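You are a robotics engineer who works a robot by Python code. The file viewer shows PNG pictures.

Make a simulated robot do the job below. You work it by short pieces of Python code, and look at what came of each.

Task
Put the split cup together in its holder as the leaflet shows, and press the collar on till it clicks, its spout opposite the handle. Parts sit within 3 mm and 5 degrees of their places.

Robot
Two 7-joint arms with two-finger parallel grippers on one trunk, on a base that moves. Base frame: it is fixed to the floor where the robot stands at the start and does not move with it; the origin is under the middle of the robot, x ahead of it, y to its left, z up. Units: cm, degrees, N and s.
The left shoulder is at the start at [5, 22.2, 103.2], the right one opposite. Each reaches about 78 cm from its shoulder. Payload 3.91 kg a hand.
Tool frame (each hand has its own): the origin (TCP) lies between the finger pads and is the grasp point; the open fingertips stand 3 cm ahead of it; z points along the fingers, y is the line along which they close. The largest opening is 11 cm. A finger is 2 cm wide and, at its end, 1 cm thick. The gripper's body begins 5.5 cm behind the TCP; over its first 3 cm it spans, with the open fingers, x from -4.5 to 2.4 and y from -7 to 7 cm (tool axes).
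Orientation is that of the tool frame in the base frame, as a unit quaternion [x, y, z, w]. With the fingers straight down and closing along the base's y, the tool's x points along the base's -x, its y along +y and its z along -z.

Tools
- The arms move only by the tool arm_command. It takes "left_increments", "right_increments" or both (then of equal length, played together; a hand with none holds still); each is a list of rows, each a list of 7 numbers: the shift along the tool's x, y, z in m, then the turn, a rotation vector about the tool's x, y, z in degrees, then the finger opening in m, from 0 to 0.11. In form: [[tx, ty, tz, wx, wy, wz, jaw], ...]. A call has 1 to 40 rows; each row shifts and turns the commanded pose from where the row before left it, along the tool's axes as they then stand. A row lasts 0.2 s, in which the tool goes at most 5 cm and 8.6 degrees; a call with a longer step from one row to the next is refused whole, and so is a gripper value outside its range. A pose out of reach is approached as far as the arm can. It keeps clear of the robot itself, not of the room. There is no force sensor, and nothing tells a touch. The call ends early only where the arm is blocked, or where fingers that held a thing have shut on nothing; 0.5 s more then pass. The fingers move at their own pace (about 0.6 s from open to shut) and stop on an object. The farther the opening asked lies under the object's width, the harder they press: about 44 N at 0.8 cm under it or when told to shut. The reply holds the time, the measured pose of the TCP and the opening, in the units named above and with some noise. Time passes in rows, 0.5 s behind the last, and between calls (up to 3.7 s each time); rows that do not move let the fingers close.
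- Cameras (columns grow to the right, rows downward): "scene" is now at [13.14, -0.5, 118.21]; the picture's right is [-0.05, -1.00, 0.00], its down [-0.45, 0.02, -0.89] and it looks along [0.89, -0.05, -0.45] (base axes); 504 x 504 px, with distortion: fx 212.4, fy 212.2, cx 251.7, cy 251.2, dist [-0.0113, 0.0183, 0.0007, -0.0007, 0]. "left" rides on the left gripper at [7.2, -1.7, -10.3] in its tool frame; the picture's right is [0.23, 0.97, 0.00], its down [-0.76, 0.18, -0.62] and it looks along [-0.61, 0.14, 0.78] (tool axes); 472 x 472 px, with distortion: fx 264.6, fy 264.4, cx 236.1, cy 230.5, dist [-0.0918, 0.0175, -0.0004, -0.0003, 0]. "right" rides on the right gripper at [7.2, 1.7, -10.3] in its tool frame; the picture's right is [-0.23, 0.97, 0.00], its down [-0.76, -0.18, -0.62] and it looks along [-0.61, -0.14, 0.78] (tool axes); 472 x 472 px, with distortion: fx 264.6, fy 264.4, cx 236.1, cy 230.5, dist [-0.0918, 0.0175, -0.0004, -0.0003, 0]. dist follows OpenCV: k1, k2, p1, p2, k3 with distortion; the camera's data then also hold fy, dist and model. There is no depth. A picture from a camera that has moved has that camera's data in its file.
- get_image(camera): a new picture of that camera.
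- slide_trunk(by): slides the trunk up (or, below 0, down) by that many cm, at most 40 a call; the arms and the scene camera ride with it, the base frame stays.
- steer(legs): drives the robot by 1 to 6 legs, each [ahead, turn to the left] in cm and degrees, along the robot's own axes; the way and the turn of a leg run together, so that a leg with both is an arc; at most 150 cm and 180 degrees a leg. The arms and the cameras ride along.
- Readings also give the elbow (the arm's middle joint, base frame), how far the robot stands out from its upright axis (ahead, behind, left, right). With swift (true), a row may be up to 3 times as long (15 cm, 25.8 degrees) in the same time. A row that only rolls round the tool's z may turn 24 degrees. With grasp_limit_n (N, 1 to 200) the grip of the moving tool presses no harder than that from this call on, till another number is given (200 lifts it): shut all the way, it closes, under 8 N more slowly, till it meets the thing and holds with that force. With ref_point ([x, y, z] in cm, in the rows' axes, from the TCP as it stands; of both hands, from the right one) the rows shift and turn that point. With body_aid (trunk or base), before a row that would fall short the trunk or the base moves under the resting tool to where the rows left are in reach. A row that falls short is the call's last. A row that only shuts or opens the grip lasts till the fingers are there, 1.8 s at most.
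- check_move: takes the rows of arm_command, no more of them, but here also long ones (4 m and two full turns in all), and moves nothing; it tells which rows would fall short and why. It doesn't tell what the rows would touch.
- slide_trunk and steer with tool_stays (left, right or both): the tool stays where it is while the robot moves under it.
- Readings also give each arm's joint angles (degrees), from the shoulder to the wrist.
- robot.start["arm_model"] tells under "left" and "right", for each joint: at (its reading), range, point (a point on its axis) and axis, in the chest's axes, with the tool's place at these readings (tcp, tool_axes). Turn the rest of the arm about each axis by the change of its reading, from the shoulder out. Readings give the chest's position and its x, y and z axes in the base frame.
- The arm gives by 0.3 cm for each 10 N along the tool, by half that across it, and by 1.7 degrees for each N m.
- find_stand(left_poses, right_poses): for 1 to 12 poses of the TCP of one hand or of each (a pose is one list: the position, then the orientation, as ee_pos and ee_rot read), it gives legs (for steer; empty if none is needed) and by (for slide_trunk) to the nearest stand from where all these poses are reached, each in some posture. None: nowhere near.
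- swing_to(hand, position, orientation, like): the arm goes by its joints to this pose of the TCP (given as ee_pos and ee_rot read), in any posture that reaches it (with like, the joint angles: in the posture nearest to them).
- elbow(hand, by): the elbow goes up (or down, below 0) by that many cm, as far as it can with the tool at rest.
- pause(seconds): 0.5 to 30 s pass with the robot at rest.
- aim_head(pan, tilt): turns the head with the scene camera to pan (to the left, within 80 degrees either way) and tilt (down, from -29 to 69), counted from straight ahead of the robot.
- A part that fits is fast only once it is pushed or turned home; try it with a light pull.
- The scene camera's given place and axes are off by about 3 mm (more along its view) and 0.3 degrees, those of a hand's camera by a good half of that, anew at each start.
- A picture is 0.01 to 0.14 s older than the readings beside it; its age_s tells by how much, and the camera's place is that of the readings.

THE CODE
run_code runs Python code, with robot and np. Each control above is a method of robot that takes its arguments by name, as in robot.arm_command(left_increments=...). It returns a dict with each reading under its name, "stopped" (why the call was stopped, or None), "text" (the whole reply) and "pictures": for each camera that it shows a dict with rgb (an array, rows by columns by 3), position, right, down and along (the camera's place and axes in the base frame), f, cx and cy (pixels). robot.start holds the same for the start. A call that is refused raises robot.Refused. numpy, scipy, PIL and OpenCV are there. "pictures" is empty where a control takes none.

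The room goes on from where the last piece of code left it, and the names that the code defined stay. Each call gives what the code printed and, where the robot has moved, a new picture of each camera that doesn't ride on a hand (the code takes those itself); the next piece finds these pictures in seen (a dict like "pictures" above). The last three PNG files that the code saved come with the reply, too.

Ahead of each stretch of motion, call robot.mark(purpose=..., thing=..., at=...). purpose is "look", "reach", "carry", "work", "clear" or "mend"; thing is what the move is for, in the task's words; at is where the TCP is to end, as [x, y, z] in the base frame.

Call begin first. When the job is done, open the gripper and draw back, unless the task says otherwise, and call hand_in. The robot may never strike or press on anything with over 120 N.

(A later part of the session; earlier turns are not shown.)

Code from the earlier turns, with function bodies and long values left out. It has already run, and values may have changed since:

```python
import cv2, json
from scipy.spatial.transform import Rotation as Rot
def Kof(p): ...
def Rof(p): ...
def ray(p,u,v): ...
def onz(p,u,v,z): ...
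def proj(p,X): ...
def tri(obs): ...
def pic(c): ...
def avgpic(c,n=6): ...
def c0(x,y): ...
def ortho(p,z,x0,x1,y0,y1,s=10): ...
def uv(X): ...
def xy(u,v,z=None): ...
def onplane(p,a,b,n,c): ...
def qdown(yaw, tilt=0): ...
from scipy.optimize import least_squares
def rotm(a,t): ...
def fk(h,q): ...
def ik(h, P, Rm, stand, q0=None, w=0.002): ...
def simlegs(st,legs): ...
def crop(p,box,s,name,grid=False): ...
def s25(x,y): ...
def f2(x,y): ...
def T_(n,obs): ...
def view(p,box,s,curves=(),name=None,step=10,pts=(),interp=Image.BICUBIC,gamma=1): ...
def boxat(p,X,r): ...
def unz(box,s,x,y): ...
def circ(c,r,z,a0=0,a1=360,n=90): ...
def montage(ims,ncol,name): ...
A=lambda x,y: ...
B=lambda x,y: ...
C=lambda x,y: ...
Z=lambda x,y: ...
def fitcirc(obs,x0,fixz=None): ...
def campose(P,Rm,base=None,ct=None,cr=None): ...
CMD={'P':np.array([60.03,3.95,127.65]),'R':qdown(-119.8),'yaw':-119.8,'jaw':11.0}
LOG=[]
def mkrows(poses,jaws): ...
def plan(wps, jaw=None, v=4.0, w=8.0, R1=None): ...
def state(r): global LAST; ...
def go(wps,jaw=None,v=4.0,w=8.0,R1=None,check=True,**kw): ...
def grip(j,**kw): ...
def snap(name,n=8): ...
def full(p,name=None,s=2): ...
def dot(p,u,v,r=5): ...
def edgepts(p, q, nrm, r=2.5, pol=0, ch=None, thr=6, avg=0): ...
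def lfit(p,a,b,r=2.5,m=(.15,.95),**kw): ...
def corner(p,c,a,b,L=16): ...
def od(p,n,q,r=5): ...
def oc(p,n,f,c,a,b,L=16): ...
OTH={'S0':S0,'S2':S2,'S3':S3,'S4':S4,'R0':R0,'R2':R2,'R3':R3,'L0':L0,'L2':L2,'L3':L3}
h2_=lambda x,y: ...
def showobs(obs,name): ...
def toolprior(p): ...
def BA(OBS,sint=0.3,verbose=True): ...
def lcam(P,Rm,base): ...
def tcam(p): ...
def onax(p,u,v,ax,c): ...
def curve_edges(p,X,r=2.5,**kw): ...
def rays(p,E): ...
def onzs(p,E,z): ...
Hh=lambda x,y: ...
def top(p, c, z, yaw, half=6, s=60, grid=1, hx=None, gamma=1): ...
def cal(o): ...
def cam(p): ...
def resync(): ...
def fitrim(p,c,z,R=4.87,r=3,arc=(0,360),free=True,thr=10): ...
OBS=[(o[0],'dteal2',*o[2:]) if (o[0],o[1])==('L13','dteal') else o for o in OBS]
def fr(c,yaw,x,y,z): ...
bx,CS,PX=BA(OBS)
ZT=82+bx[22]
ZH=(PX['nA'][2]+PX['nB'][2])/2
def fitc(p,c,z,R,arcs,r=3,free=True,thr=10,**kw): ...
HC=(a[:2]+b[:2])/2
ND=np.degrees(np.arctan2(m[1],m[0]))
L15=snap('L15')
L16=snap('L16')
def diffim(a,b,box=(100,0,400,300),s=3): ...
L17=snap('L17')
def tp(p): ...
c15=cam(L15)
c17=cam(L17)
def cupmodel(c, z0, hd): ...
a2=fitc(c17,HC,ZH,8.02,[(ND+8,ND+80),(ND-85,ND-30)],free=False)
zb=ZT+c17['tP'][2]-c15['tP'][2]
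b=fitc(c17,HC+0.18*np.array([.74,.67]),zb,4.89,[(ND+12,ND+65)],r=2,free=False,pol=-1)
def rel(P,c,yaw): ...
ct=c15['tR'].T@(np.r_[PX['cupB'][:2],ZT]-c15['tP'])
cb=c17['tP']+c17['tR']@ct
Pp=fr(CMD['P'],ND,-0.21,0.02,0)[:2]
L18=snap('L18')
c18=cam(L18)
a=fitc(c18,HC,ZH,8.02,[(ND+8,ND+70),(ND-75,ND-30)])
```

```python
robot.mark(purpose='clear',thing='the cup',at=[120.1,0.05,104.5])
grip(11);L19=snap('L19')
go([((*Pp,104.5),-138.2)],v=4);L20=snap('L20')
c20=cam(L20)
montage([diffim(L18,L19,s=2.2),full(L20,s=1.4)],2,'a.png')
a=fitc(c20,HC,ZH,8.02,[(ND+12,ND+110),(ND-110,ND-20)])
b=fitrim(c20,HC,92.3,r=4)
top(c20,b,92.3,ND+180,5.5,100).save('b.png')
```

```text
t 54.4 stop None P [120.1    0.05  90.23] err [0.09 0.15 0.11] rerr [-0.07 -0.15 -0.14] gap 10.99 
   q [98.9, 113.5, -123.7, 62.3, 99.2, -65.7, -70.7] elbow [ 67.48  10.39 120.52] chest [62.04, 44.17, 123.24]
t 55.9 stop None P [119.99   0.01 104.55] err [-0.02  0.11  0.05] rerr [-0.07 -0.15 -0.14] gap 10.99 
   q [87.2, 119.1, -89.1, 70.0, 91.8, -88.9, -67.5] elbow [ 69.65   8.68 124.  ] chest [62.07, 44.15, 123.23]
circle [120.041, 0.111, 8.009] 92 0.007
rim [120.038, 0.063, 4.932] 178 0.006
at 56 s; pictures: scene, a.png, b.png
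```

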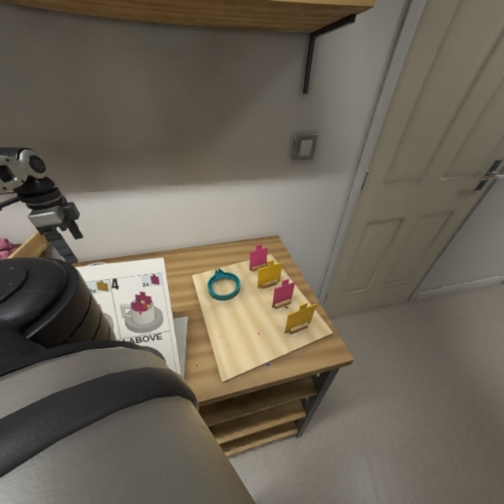

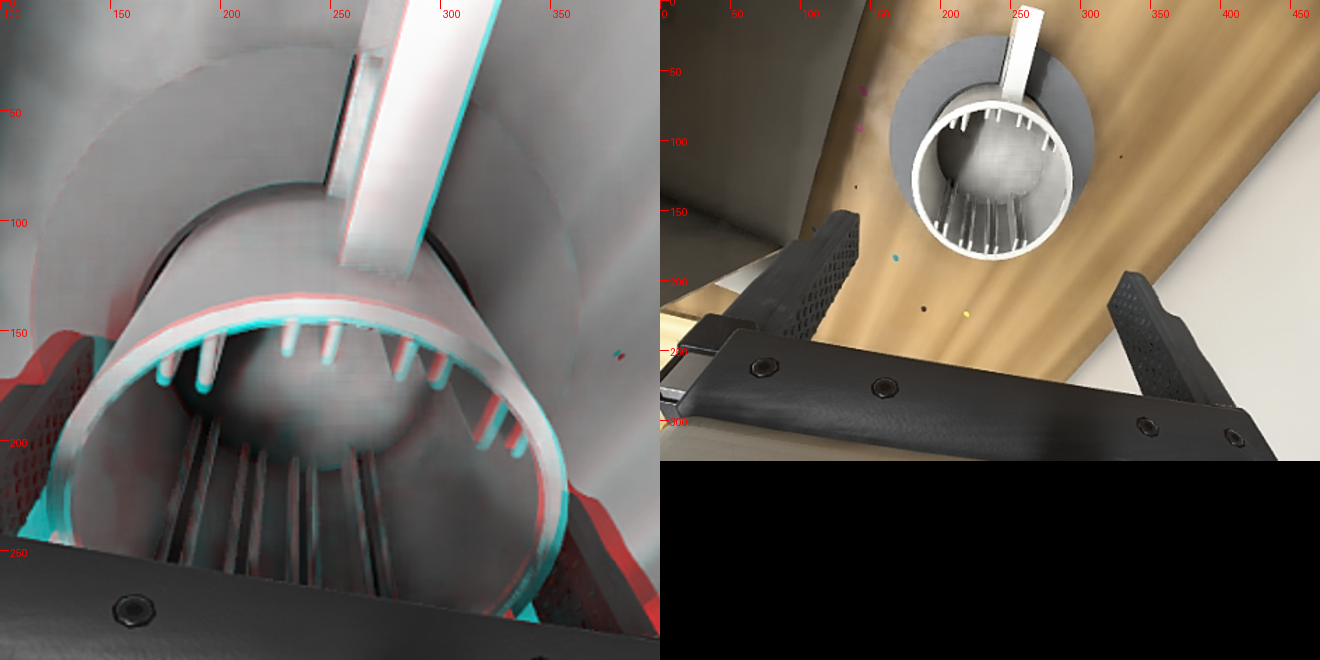

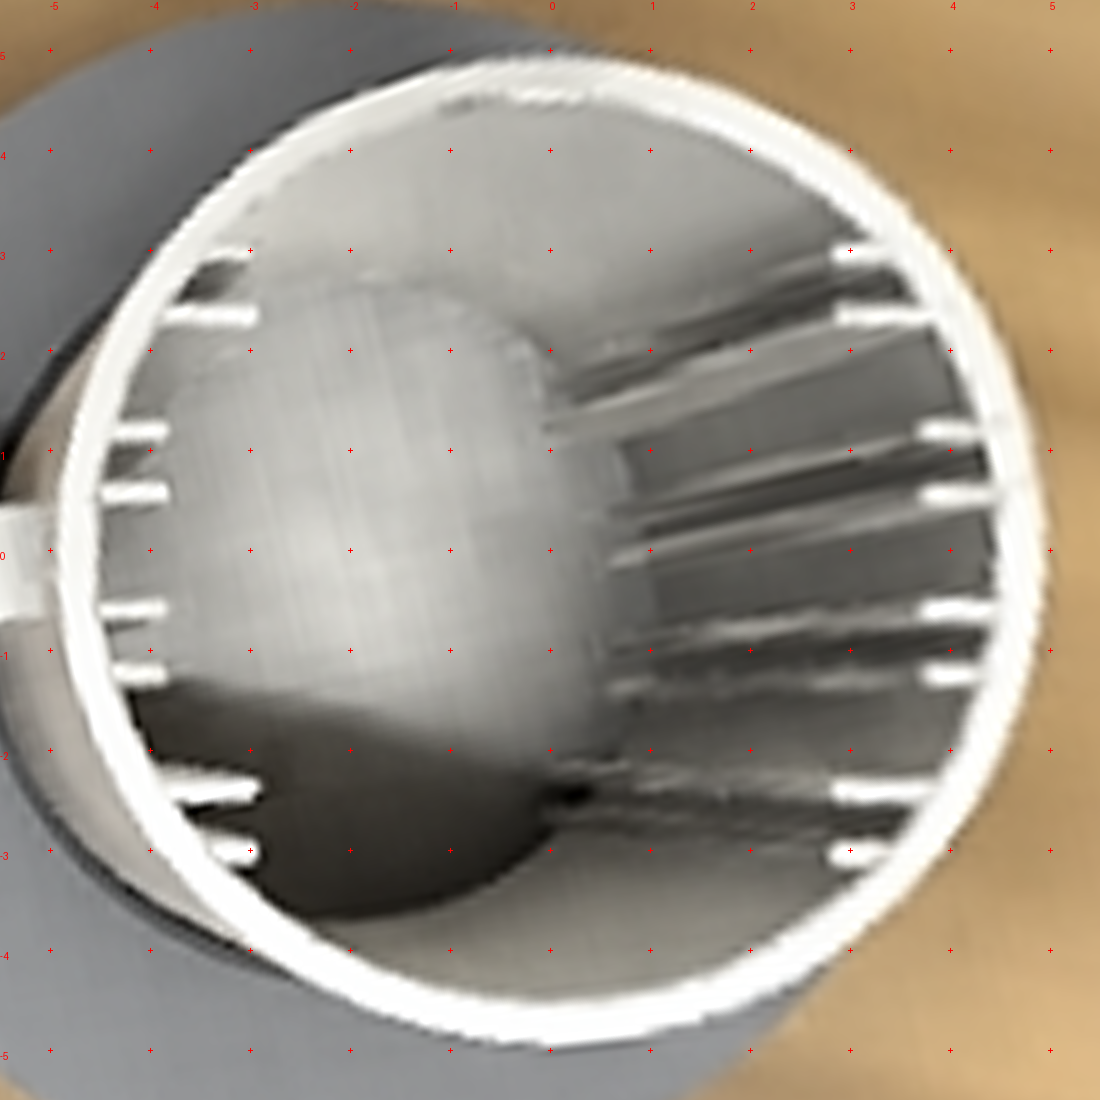

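```python
VW={**OTH,**{p['name']:p for p in LOG}}
def autodots(p,names,r=4):
    c=cam(p);out=[]
    for n in names:
        q=proj(c,PX[n])[0]
        if 7<q[0]<464 and 7<q[1]<464:
            d=dot(p,*q,r);print(n,np.round(np.array(d)-q,2))
            if np.linalg.norm(np.array(d)-q)<2.5: out.append((p['name'],n,*d))
    return out
new=autodots(L20,['dk','dk2','dyel2','dbrown','dteal'])+autodots(L17,['dk2'])+autodots(L16,['dk','dbrown'],7)+autodots(L15,['dk','dteal2'],7)
OBS+=new;OBS.append(('L20','hc',*proj(c20,[a[0],a[1],ZH])[0]))
for v,arcs in [('L12',[(50,390)]),('L13',[(50,180),(230,390)])]:
    x=fitc(CS[v],HC,ZH,8,arcs);OBS.append((v,'hc',*proj(CS[v],[x[0],x[1],ZH])[0]))
bx,CS,PX=BA(OBS,verbose=False);ZT=82+bx[22];ZM=82+bx[21];print(PX['hc'],PX['cupA'],PX['cupB'])
def divpts(x,w,H=9.0,tw=2.1,th=2.1,t=0):
    # x: cx,cy,yaw,lean(deg); outline of one face (offset t)
    o=np.array([[-w/2,0],[-w/2,H],[-tw/2,H],[-tw/2,H+th],[tw/2,H+th],[tw/2,H],[w/2,H],[w/2,0],[-w/2,0]])
    return np.array([fr(x,x[2],a,t+z*np.sin(np.radians(x[3])),ZM+z) for a,z in o])
DV={'y1':np.array([58.45,-3.75,38,0]),'p1':np.array([64.0,-10.85,38,0]),'y2':np.array([69.55,-17.95,38,0]),'p2':np.array([75.1,-25.0,38,0])}
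DW={'y1':8.5,'y2':8.5,'p1':6.8,'p2':6.8}
cv_=[divpts(DV[k],DW[k]) for k in DV]
view(CS['L5'],(240,30,455,175),6,cv_,name='a.png');view(CS['L4'],(215,95,365,215),8,cv_,name='b.png')
montage([view(CS['L6'],(275,35,365,135),6,cv_),view(CS['L11'],(360,190,465,290),6,cv_),view(CS['S0'],(235,222,335,310),6,cv_),view(CS['S3'],(404,290,504,400),5,cv_)],2,'c.png')
```

```text
dk [-0.97  0.27]
dk2 [-1.43  0.29]
dyel2 [-0.74 -0.03]
dbrown [-1.03  0.28]
dteal [-0.99  0.13]
dk2 [-0.71  0.52]
dk [ 0.44 -1.21]
dbrown [-0.59 -1.39]
dk [ 0.7  -0.82]
dteal2 [ 1.01 -1.25]
circle [120.171, 0.066, 8.021] 167 0.008
circle [120.186, 0.068, 8.025] 135 0.015
L [ 0.27 -0.1  -0.12  0.2   0.01  0.06] sd [0.05 0.03 0.11 0.06 0.09 0.06] 
R [-0.02 -0.03  0.11 -0.08 -0.04 -0.13] 
S [ 0.21 -0.05  0.29 -0.1  -0.26  0.04] 
intr [-0.29 -0.14 -0.76] z [82.6  81.74] [0.12 0.11] cost 39.71683026252513
[120.09   0.07  84.73] [74.41  2.16 92.18] [106.37  -6.08  91.23]
at 56 s; pictures: a.png, b.png, c.png
```

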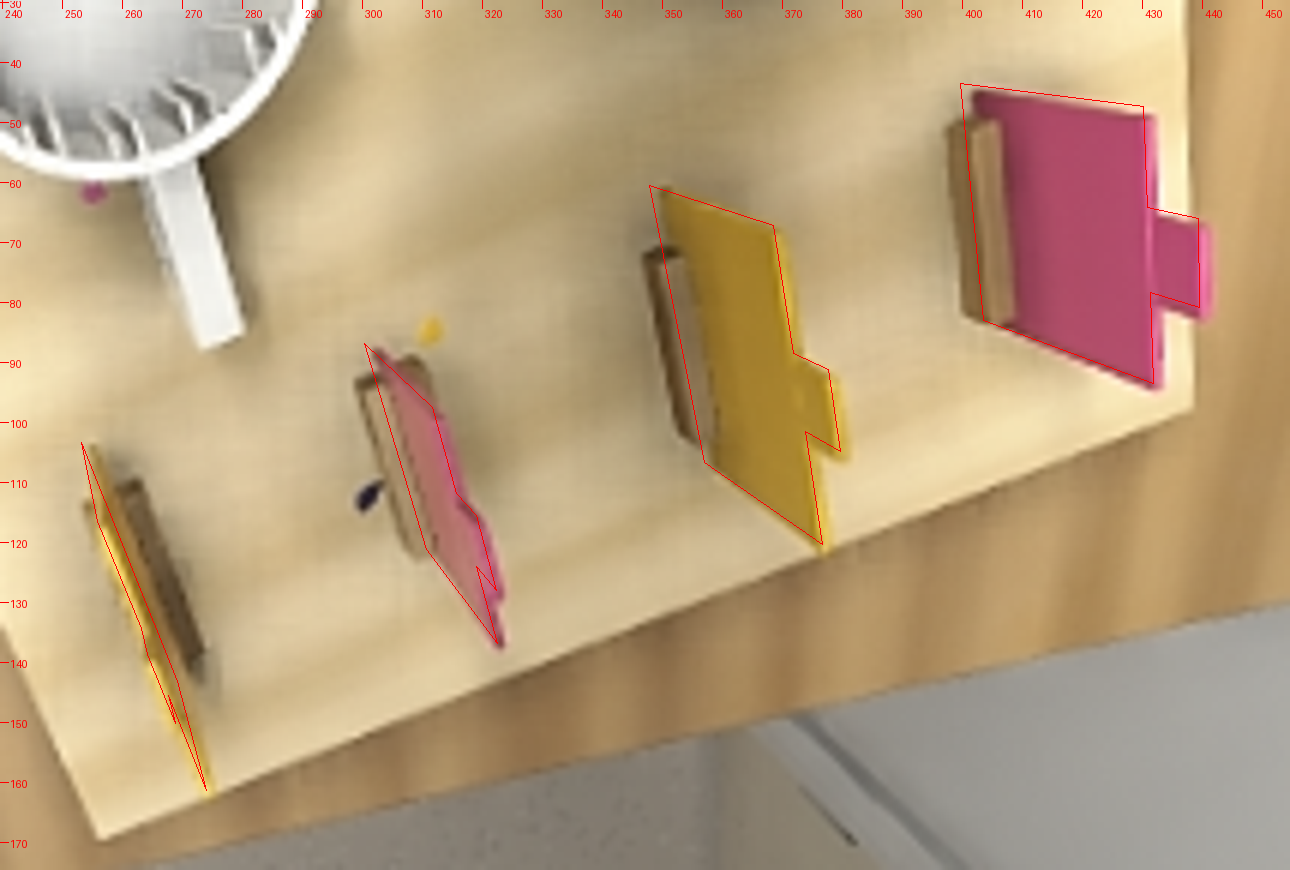

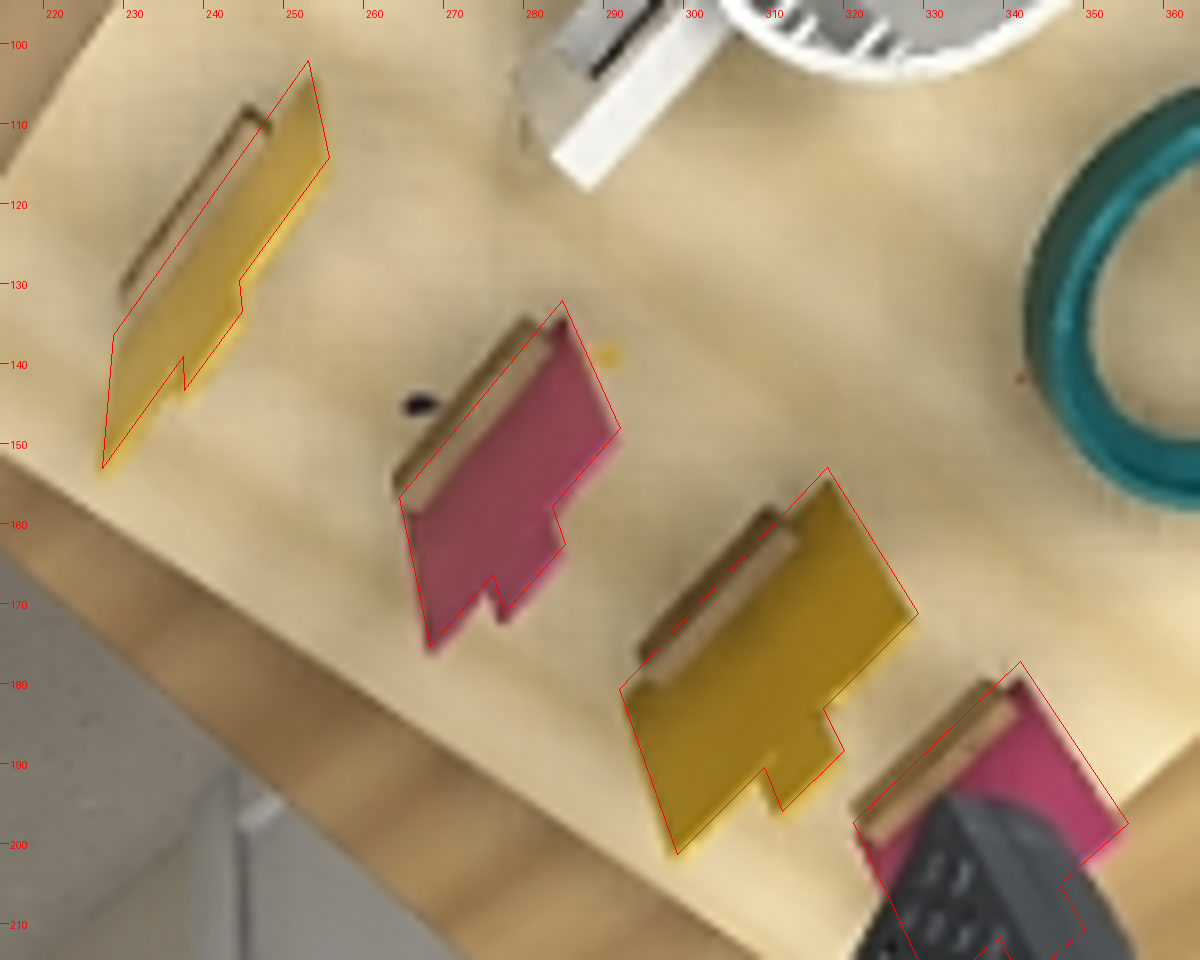

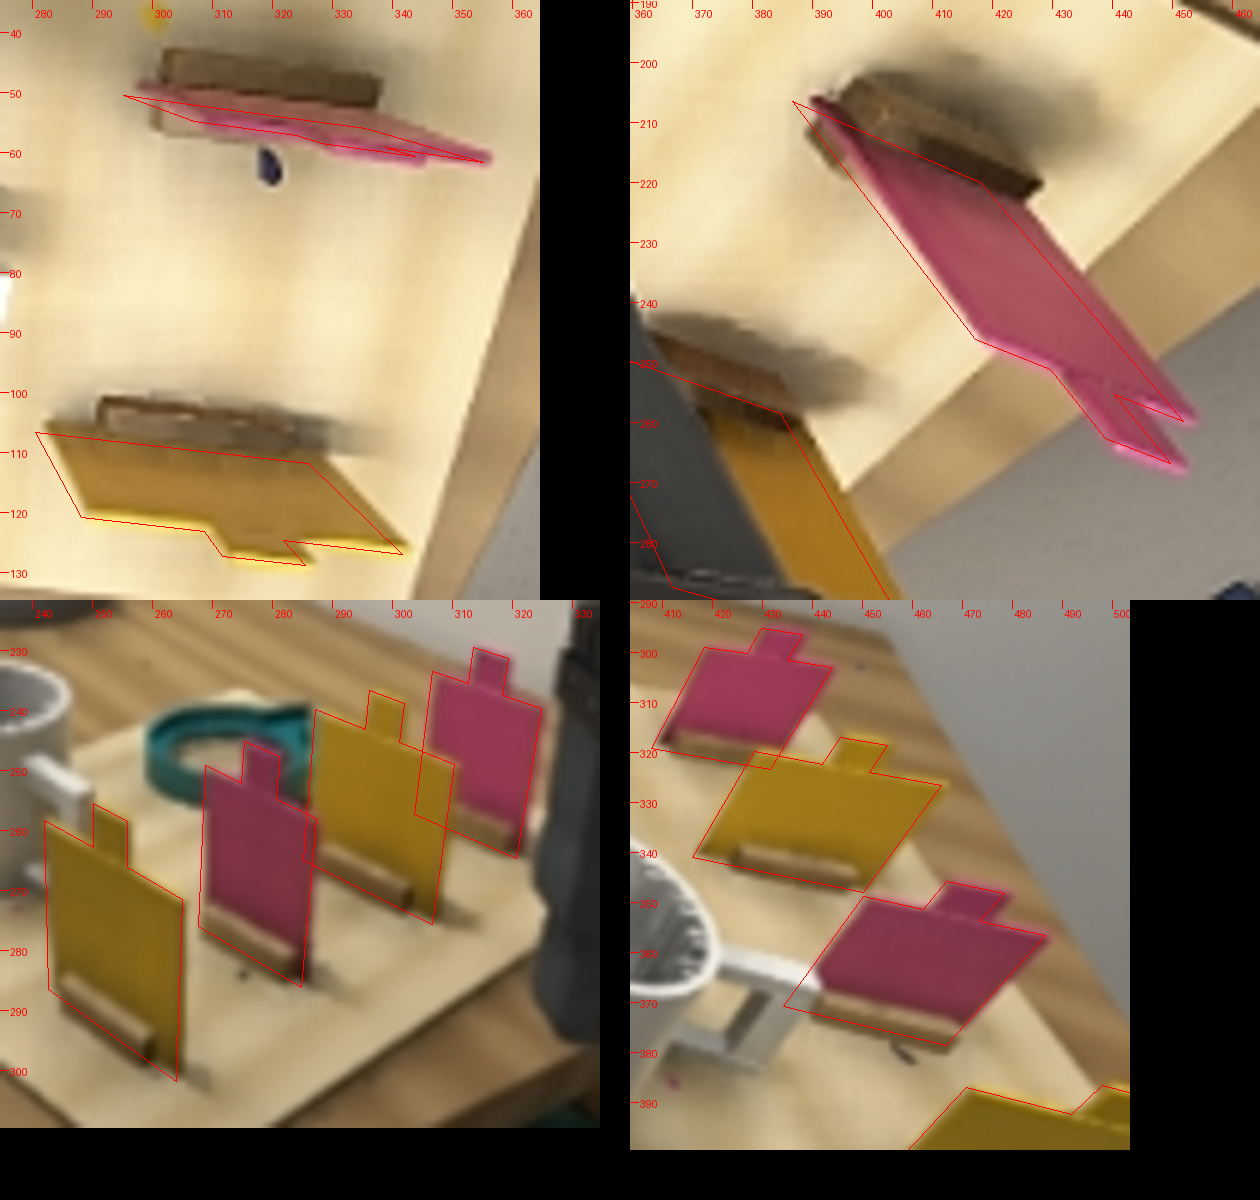

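```python
def divpose(x): # cx,cy,yaw,lean -> origin (bottom centre), rotation
    return np.array([x[0],x[1],ZM]),(Rot.from_euler('z',x[2],degrees=True)*Rot.from_euler('x',-x[3],degrees=True)).as_matrix()
def outline(g):
    w,H,tw,th,t=g;return np.array([[-w/2,0],[-w/2,H],[-tw/2,H],[-tw/2,H+th],[tw/2,H+th],[tw/2,H],[w/2,H],[w/2,0],[-w/2,0]])
def dpt(pose,g,S):
    o=outline(g);i=S[:,0].astype(int);a=o[i]+(o[i+1]-o[i])*S[:,1:2];return pose[0]+np.c_[a[:,0],S[:,2]*g[4]/2,a[:,1]]@pose[1].T
def dcurves(pose,g):
    return [dpt(pose,g,np.array([[i,f,s] for i in range(8) for f in np.linspace(0,1,5)])) for s in(-1,1)]
def chroma(p,kind):
    a=p['rgb'].astype(float);s=a.sum(2)+20
    c=(a[...,0]+.5*a[...,2]-1.5*a[...,1])/s if kind[0]=='p' else (a[...,0]*.5+a[...,1]*.5-a[...,2])/s
    q=dict(p);q['rgb']=np.dstack([c*400]*3);return q
def silsamples(p,pose,g,skip=None):
    o=outline(g);m=np.zeros((p['rgb'].shape[0]*4,p['rgb'].shape[1]*4),np.uint8)
    for idx in([0,1,6,7],[2,3,4,5]):
        X=np.array([pose[0]+pose[1]@[o[i,0],s*g[4]/2,o[i,1]] for i in idx for s in(-1,1)])
        cv2.fillConvexPoly(m,cv2.convexHull(np.round((proj(p,X)+.5)*4-.5).astype(np.int32)),1)
    S=[];Q=[];N=[]
    for i in range(8):
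        for s in(-1,1):
            e=proj(p,dpt(pose,g,np.array([[i,0,s],[i,1,s]])));L=np.linalg.norm(e[1]-e[0])
            if L<4: continue
            f=np.arange(2,L-1.5,1.5)/L;ss=np.c_[np.full(len(f),i),f,np.full(len(f),s)];q=proj(p,dpt(pose,g,ss));d=(e[1]-e[0])/L;n=np.array([-d[1],d[0]])
            q2=proj(p,dpt(pose,g,ss*[1,1,-1]))
            def ins(q): k=np.clip(np.round((q+.5)*4-.5).astype(int),0,m.shape[0]-1);return m[k[:,1],k[:,0]]>0
            for sg in(1,-1):
                ok=~ins(q+sg*n*.8)&~ins(q+sg*n*2)&ins(q-sg*n*.8)&(((q2-q)@n)*sg<=0)
                for k in np.where(ok)[0]:
                    if skip is None or not skip(i,f[k],q[k]): S.append(ss[k]);Q.append(q[k]);N.append(sg*n)
    return np.array(S),np.array(Q),np.array(N)
def standskip(i,f,q): return i==7 or (i==0 and f<.2) or (i==6 and f>.8)
def gather(p,pose,g,kind,r=2.5,skip=standskip,thr=8):
    S,Q,N=silsamples(p,pose,g,skip)
    if not len(S): return None
    e,s=edgepts(chroma(p,kind),Q,N,r,pol=-1,thr=thr);k=s>0
    return (S[k],e[k],N[k]) if k.sum() else None
def eres(p,pose,g,G): return np.sum((proj(p,dpt(pose,g,G[0]))-G[1])*G[2],1)
KV={'y1':['L4','L5','L6','L7','S0','S4'],'p1':['L4','L5','L6','S0','S3','S4','R2'],'y2':['L4','L5','S0','S3','S4'],'p2':['L5','L11','S0','S3','S4']}
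ks=list(KV);x=np.r_[np.concatenate([DV[k]+[-.05,-.25,0,1] for k in ks]),8.4,6.7,9.0,2.1,2.1,.22]
def geo(x,k): return np.r_[x[16] if k[0]=='y' else x[17],x[18:22]]
for it in range(3):
    GG={(k,v):gather(CS[v],divpose(x[4*i:4*i+4]),geo(x,k),k,3 if it==0 else 2) for i,k in enumerate(ks) for v in KV[k]}
    def f(x): return np.concatenate([eres(CS[v],divpose(x[4*i:4*i+4]),geo(x,k),GG[k,v])*(1 if v[0]=='L' else .4) for i,k in enumerate(ks) for v in KV[k] if GG[k,v] is not None]+[[(x[21]-.22)*100]])
    s=least_squares(f,x,loss='cauchy',f_scale=.4);x=s.x;print(x[:16].reshape(4,4),x[16:],np.median(abs(s.fun)))
DV={k:x[4*i:4*i+4] for i,k in enumerate(ks)};DG={k:geo(x,k) for k in ks}
cv_=sum([dcurves(divpose(DV[k]),DG[k]) for k in DV],[])
view(CS['L5'],(240,30,455,175),6,cv_,name='a.png')
montage([view(CS['L6'],(275,35,365,135),6,cv_),view(CS['L11'],(360,190,465,290),6,cv_),view(CS['S0'],(235,222,335,310),6,cv_),view(CS['L4'],(220,100,360,215),4.5,cv_)],2,'c.png')
for k in ks: po=divpose(DV[k]);print(k,'tab',po[0]+po[1]@[0,0,10])
```

```text
[[ 58.49  -4.01  37.3    0.21]
 [ 64.02 -11.21  38.07   1.46]
 [ 69.56 -18.25  37.88   1.3 ]
 [ 75.12 -25.42  37.5    1.43]] [8.29 6.51 8.83 1.98 2.26 0.3 ] 0.1479526734405837
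[[ 58.51  -4.03  37.22   0.37]
 [ 64.03 -11.21  38.07   1.46]
 [ 69.56 -18.24  37.93   1.25]
 [ 75.12 -25.43  37.42   1.51]] [8.29 6.5  8.82 1.96 2.25 0.31] 0.14703639791773995
[[ 58.5   -4.02  37.28   0.27]
 [ 64.03 -11.21  38.05   1.48]
 [ 69.56 -18.25  37.79   1.28]
 [ 75.12 -25.43  37.45   1.5 ]] [8.28 6.51 8.83 1.96 2.26 0.31] 0.14638119161862848
y1 tab [58.47 -3.98 92.6 ]
p1 tab [ 63.87 -11.01  92.6 ]
y2 tab [ 69.42 -18.08  92.6 ]
p2 tab [ 74.96 -25.22  92.6 ]
at 56 s; pictures: a.png, c.png
```

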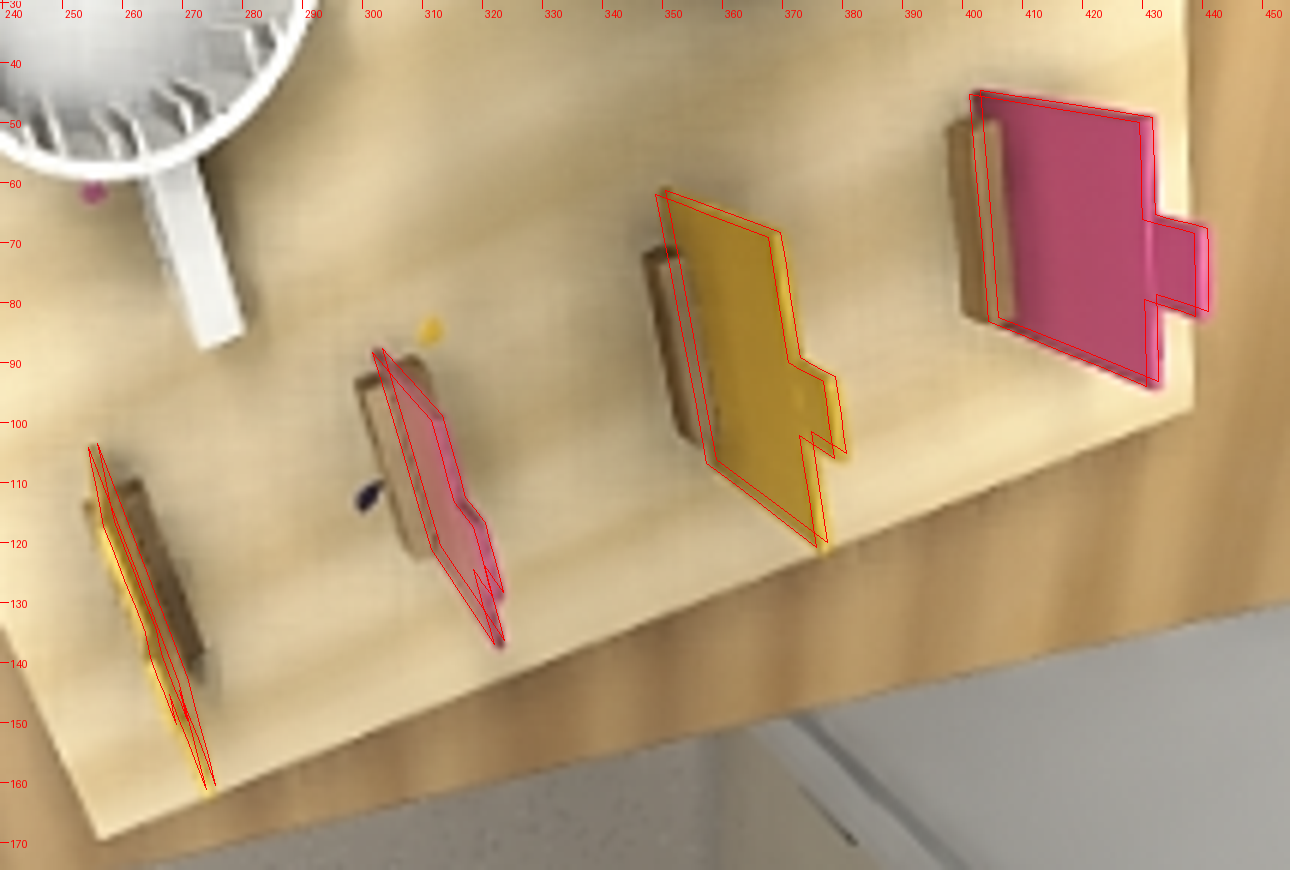

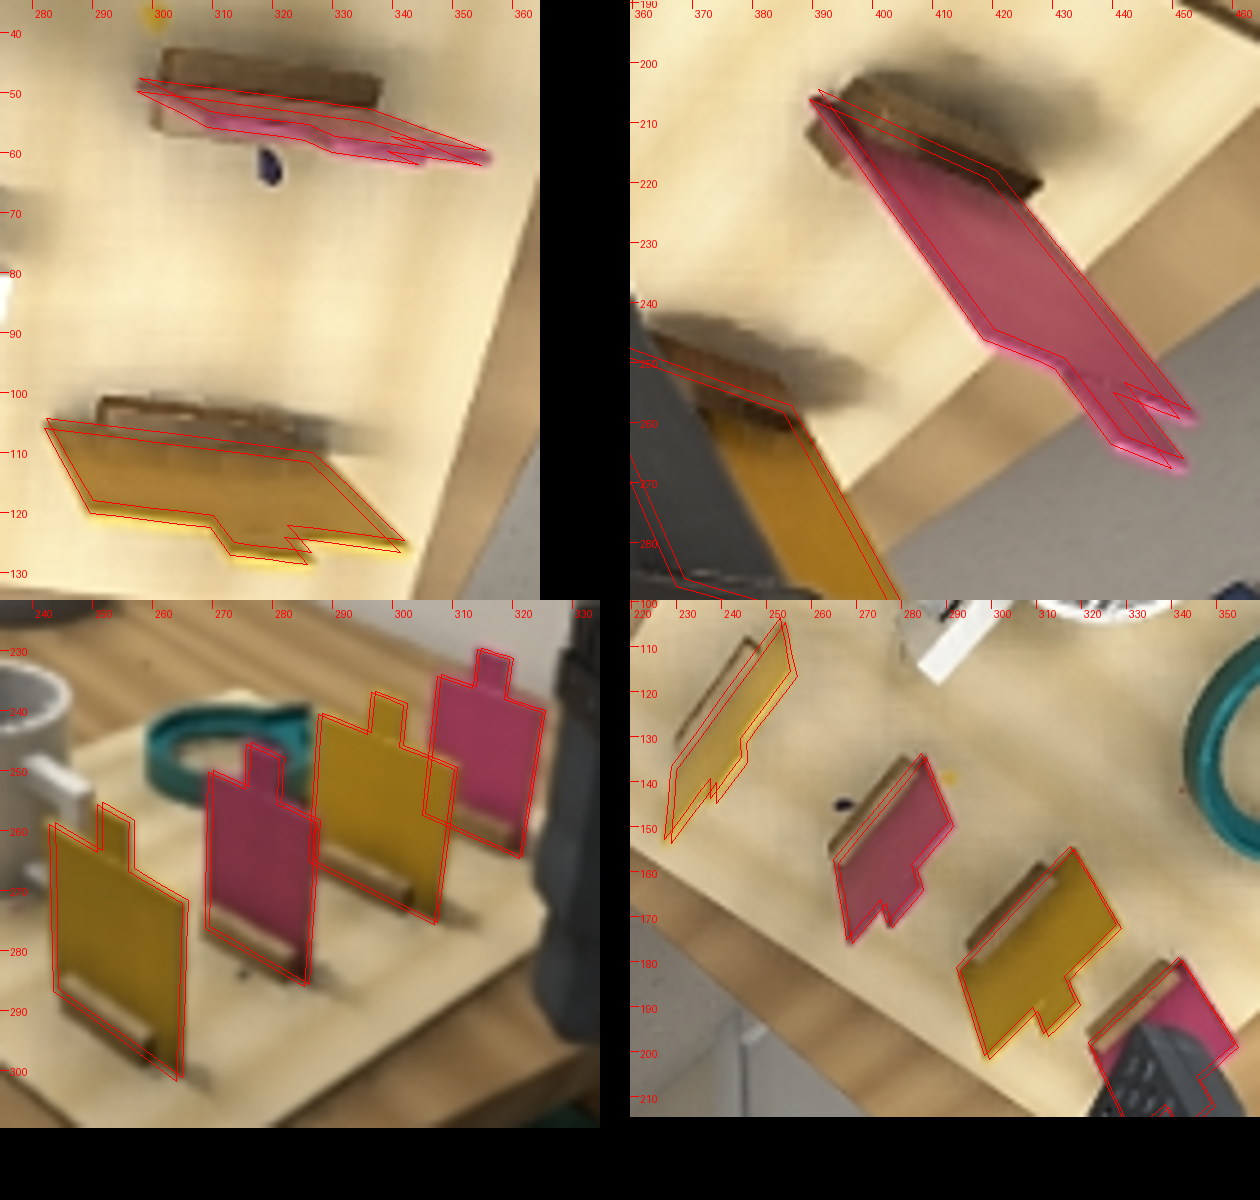

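```python
robot.mark(purpose='reach',thing='the first yellow divider',at=[69.4,-18.1,94.9])
go([(xy(35,34,104),-141),((69.42,-18.12,99.5),-142.1)],jaw=3.0,v=4.5);L21=snap('L21')
c21=cam(L21)
full(L21,'a.png',2.5);view(c21,(150,60,330,260),6,dcurves(divpose(DV['y2']),DG['y2']),name='b.png')
```

```text
t 59.1 stop None P [ 69.39 -18.    99.45] err [-0.03  0.12 -0.05] rerr [-0.11 -0.04 -0.27] gap 2.98 
   q [83.1, 56.5, -88.8, 78.1, 87.1, -84.8, -0.4] elbow [ 41.62  22.16 121.04] chest [61.93, 44.1, 123.13]
at 59 s; pictures: scene, a.png, b.png
```

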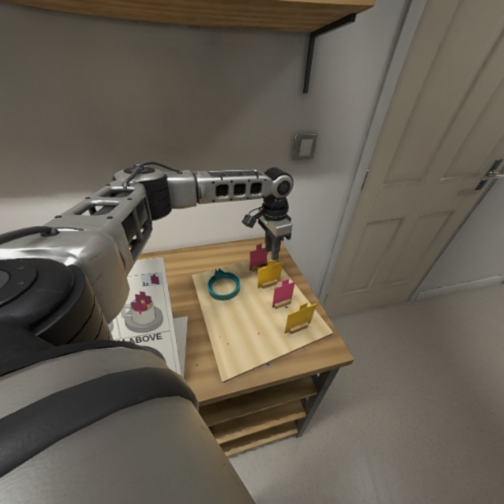

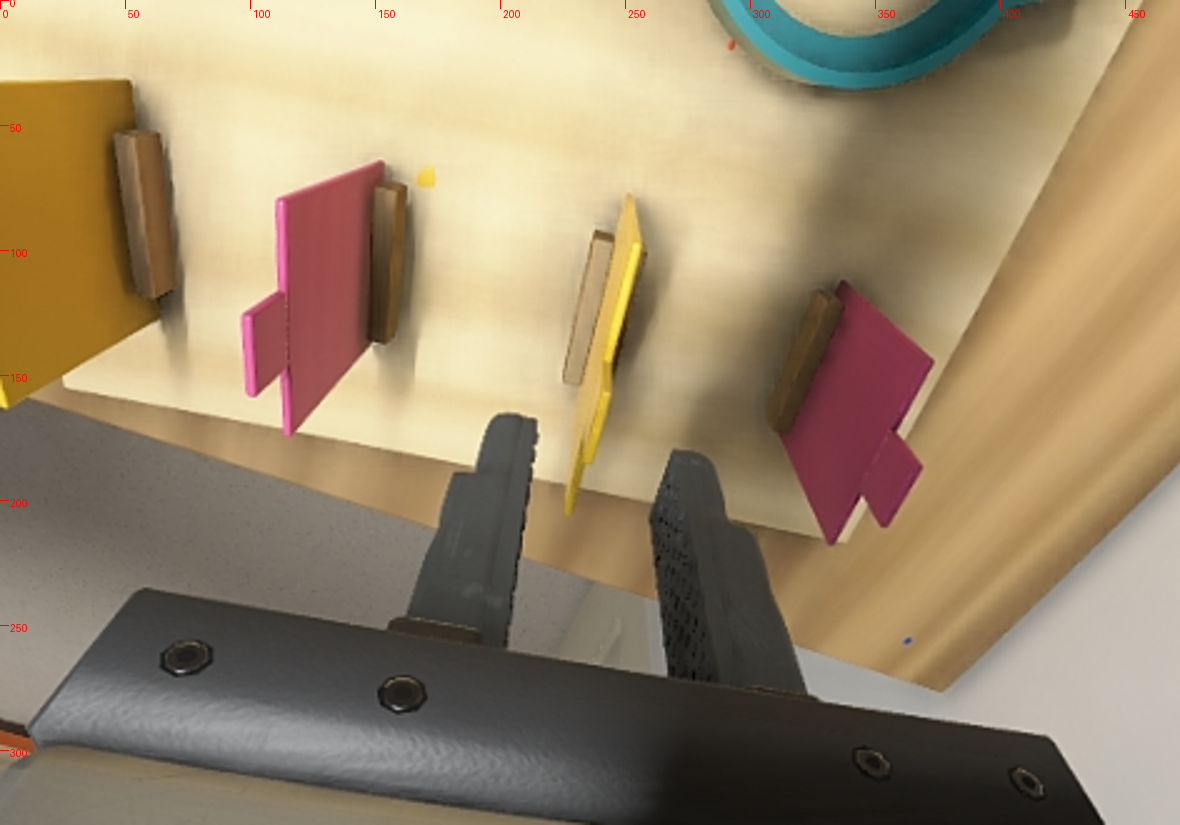

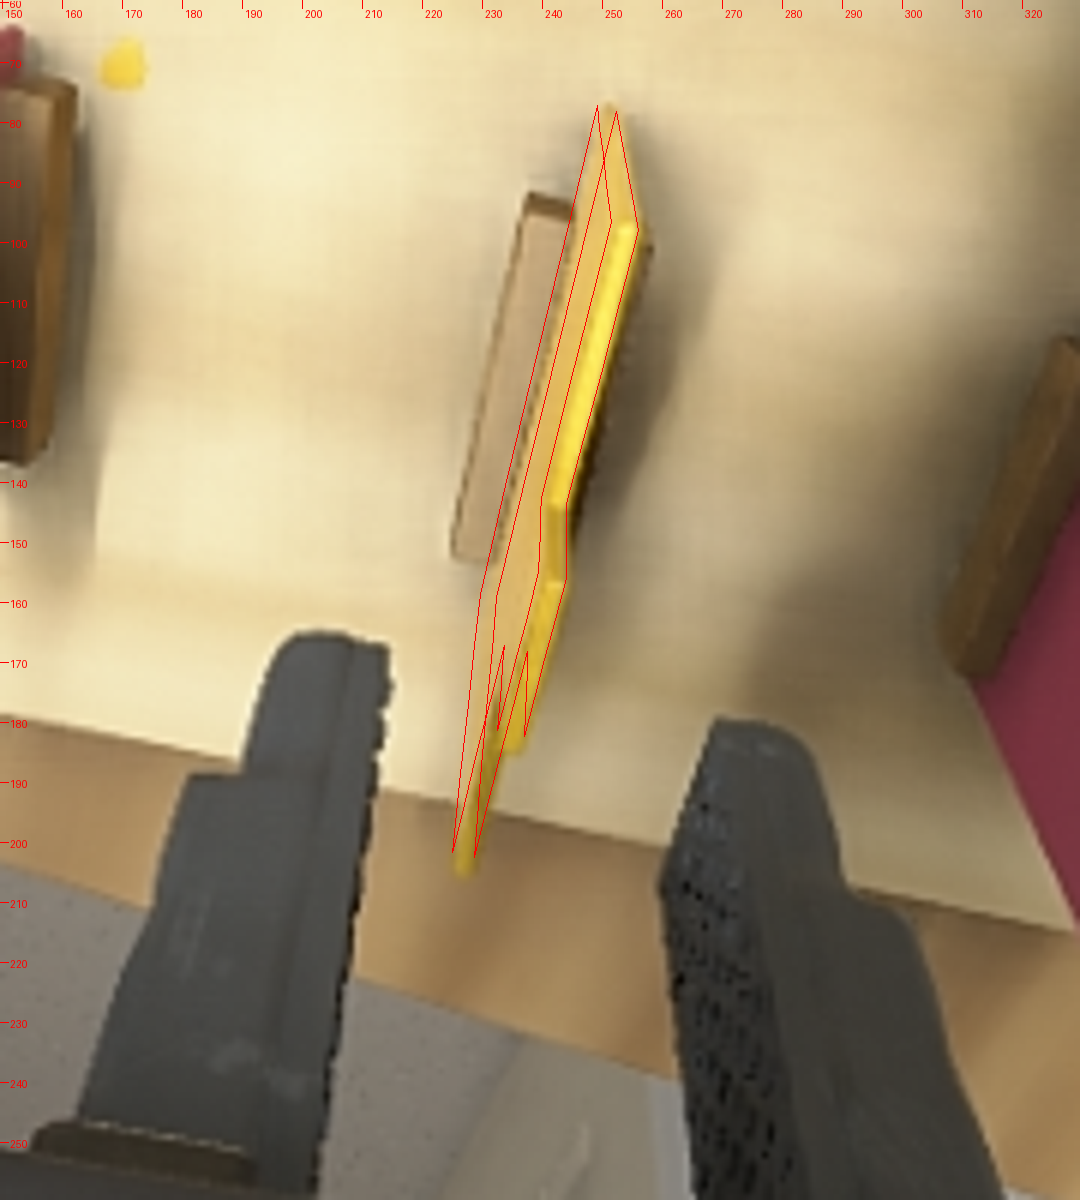

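```python
VW={**OTH,**{p['name']:p for p in LOG}}
n0=len(OBS)
od(L21,'dyel',s25(426,177),7);oc(L21,'matFR',s25,(65,388),(110,397),(62,372),6);
bx,CS,PX=BA(OBS,verbose=False);ZT=82+bx[22];ZM=82+bx[21]
for k in ['p1','y2','p2']: KV[k]=KV[k]+['L21']
x[16:19]=[8.45,6.7,9.0]
for it in range(3):
    GG={(k,v):gather(CS[v],divpose(x[4*i:4*i+4]),geo(x,k),k,3 if it==0 else 2) for i,k in enumerate(ks) for v in KV[k]}
    def f(x): return np.concatenate([eres(CS[v],divpose(x[4*i:4*i+4]),geo(x,k),GG[k,v])*(1 if v in('L21','L11') else .5 if v[0]=='L' else .3) for i,k in enumerate(ks) for v in KV[k] if GG[k,v] is not None])
    s=least_squares(f,x,loss='cauchy',f_scale=.4);x=s.x
print(x[:16].reshape(4,4),x[16:],np.median(abs(s.fun)))
DV={k:x[4*i:4*i+4] for i,k in enumerate(ks)};DG={k:geo(x,k) for k in ks}
cv_=sum([dcurves(divpose(DV[k]),DG[k]) for k in DV],[])
view(CS['L21'],(85,55,385,230),4.5,cv_,name='a.png')
def onpl(p,q,pose,y=0):
    o,d=ray(p,*q);o=pose[1].T@(o-pose[0]);d=pose[1].T@d;return o+d*(y-o[1])/d[1]
def onpz(p,q,pose,z):
    o,d=ray(p,*q);o=pose[1].T@(o-pose[0]);d=pose[1].T@d;return o+d*(z-o[2])/d[2]
H=x[18]
for q,z in [((610,102),0),((628,221),H),((463,880),H),((556,504),H),((556,581),H+x[20]),((511,755),H+x[20])]: print(onpz(CS['L21'],unz((150,60),6,*q),divpose(DV['y2']),z))
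for k in ks: po=divpose(DV[k]);print(k,'tab',po[0]+po[1]@[0,0,10])
print(CS['L21']['tP'])
view(L21,(85,55,175,185),9,name='b.png')
```

```text
L [ 0.29 -0.09 -0.12  0.19  0.02  0.06] sd [0.05 0.03 0.11 0.06 0.09 0.05] 
R [-0.02 -0.03  0.11 -0.08 -0.03 -0.14] 
S [ 0.21 -0.04  0.28 -0.1  -0.27  0.04] 
intr [-0.25 -0.08 -0.86] z [82.6  81.73] [0.11 0.11] cost 40.79698208282535
[[ 58.45  -3.97  37.16  -0.09]
 [ 64.03 -11.2   38.02   1.4 ]
 [ 69.57 -18.46  36.89   1.6 ]
 [ 75.14 -25.4   37.57   1.31]] [8.23 6.62 8.98 2.04 2.24 0.27] 0.1429477271086476
[4.39 0.18 0.  ]
[4.38 0.15 8.98]
[-4.29 -0.05  8.98]
[1.15 0.09 8.98]
[ 1.12  0.06 11.22]
[-1.04  0.01 11.22]
y1 tab [58.46 -3.98 92.6 ]
p1 tab [ 63.88 -11.01  92.6 ]
y2 tab [ 69.4  -18.23  92.59]
p2 tab [ 75.   -25.22  92.6 ]
[ 69.44 -18.02  99.44]
at 59 s; pictures: a.png, b.png
```

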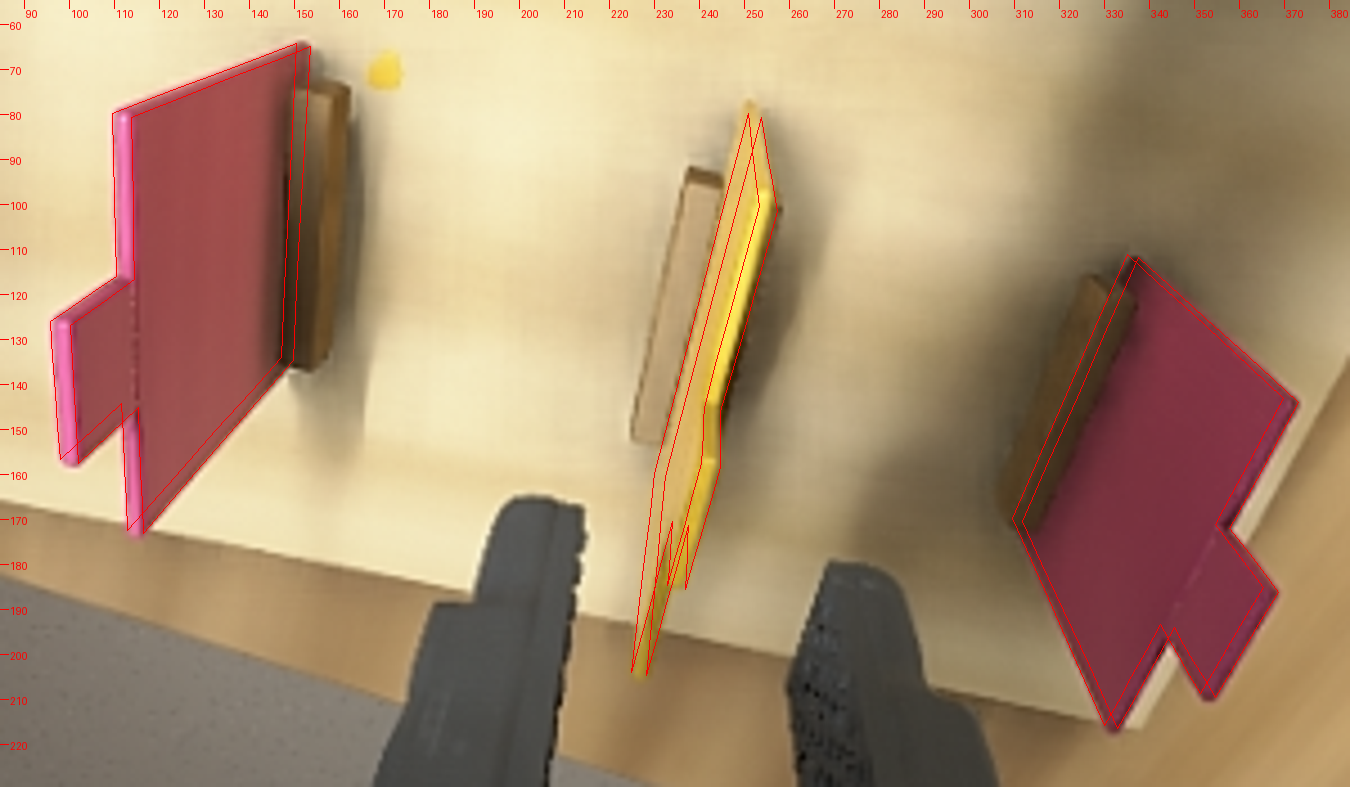

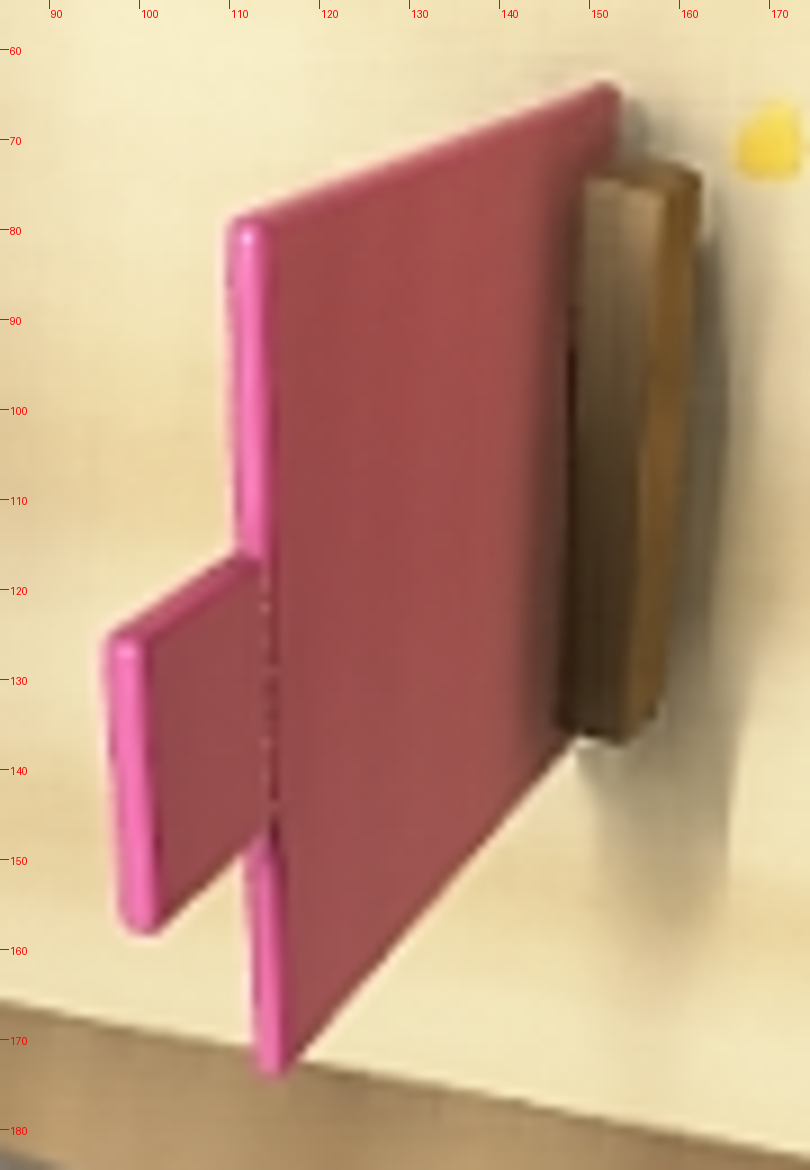

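```python
DG={k:np.array([8.58 if k[0]=='y' else 6.72,8.98,2.12,2.22,.26]) for k in ks}
go([((69.52,-18.42,94.87),-142.0)],jaw=2.0,v=2.5);L22=snap('L22')
grip(0);L23=snap('L23')
def inhand(p,h):
    # h: dx,dy,dz of the divider's bottom centre in the tool frame, then rx,ry,rz (deg)
    Rl=(Rot.from_rotvec(h[3:6],degrees=True)*Rot.from_euler('x',180,degrees=True)).as_matrix()
    return p['tP']+p['tR']@h[:3],p['tR']@Rl
h0=np.array([0,0,12.25,0,0,0.])
t23=tcam(L23)
montage([view(L22,(190,70,300,270),5.5),view(t23,(190,70,300,270),5.5,dcurves(inhand(t23,h0),DG['y2']))],2,'a.png')
```

```text
t 59.9 stop None P [ 69.42 -18.37  94.85] err [-0.1   0.05 -0.02] rerr [ 0.    0.   -0.17] gap 1.95 
   q [77.9, 54.8, -89.3, 74.7, 85.6, -79.3, -1.9] elbow [ 41.27  21.44 119.41] chest [61.93, 44.1, 123.13]
t 60.5 stop None P [ 69.41 -18.35  94.87] err [-0.11  0.07  0.  ] rerr [ 0.    0.   -0.17] gap 0.18 
   q [77.9, 54.8, -89.3, 74.7, 85.6, -79.3, -1.9] elbow [ 41.27  21.44 119.41] chest [61.93, 44.1, 123.13]
at 61 s; pictures: scene, a.png
```

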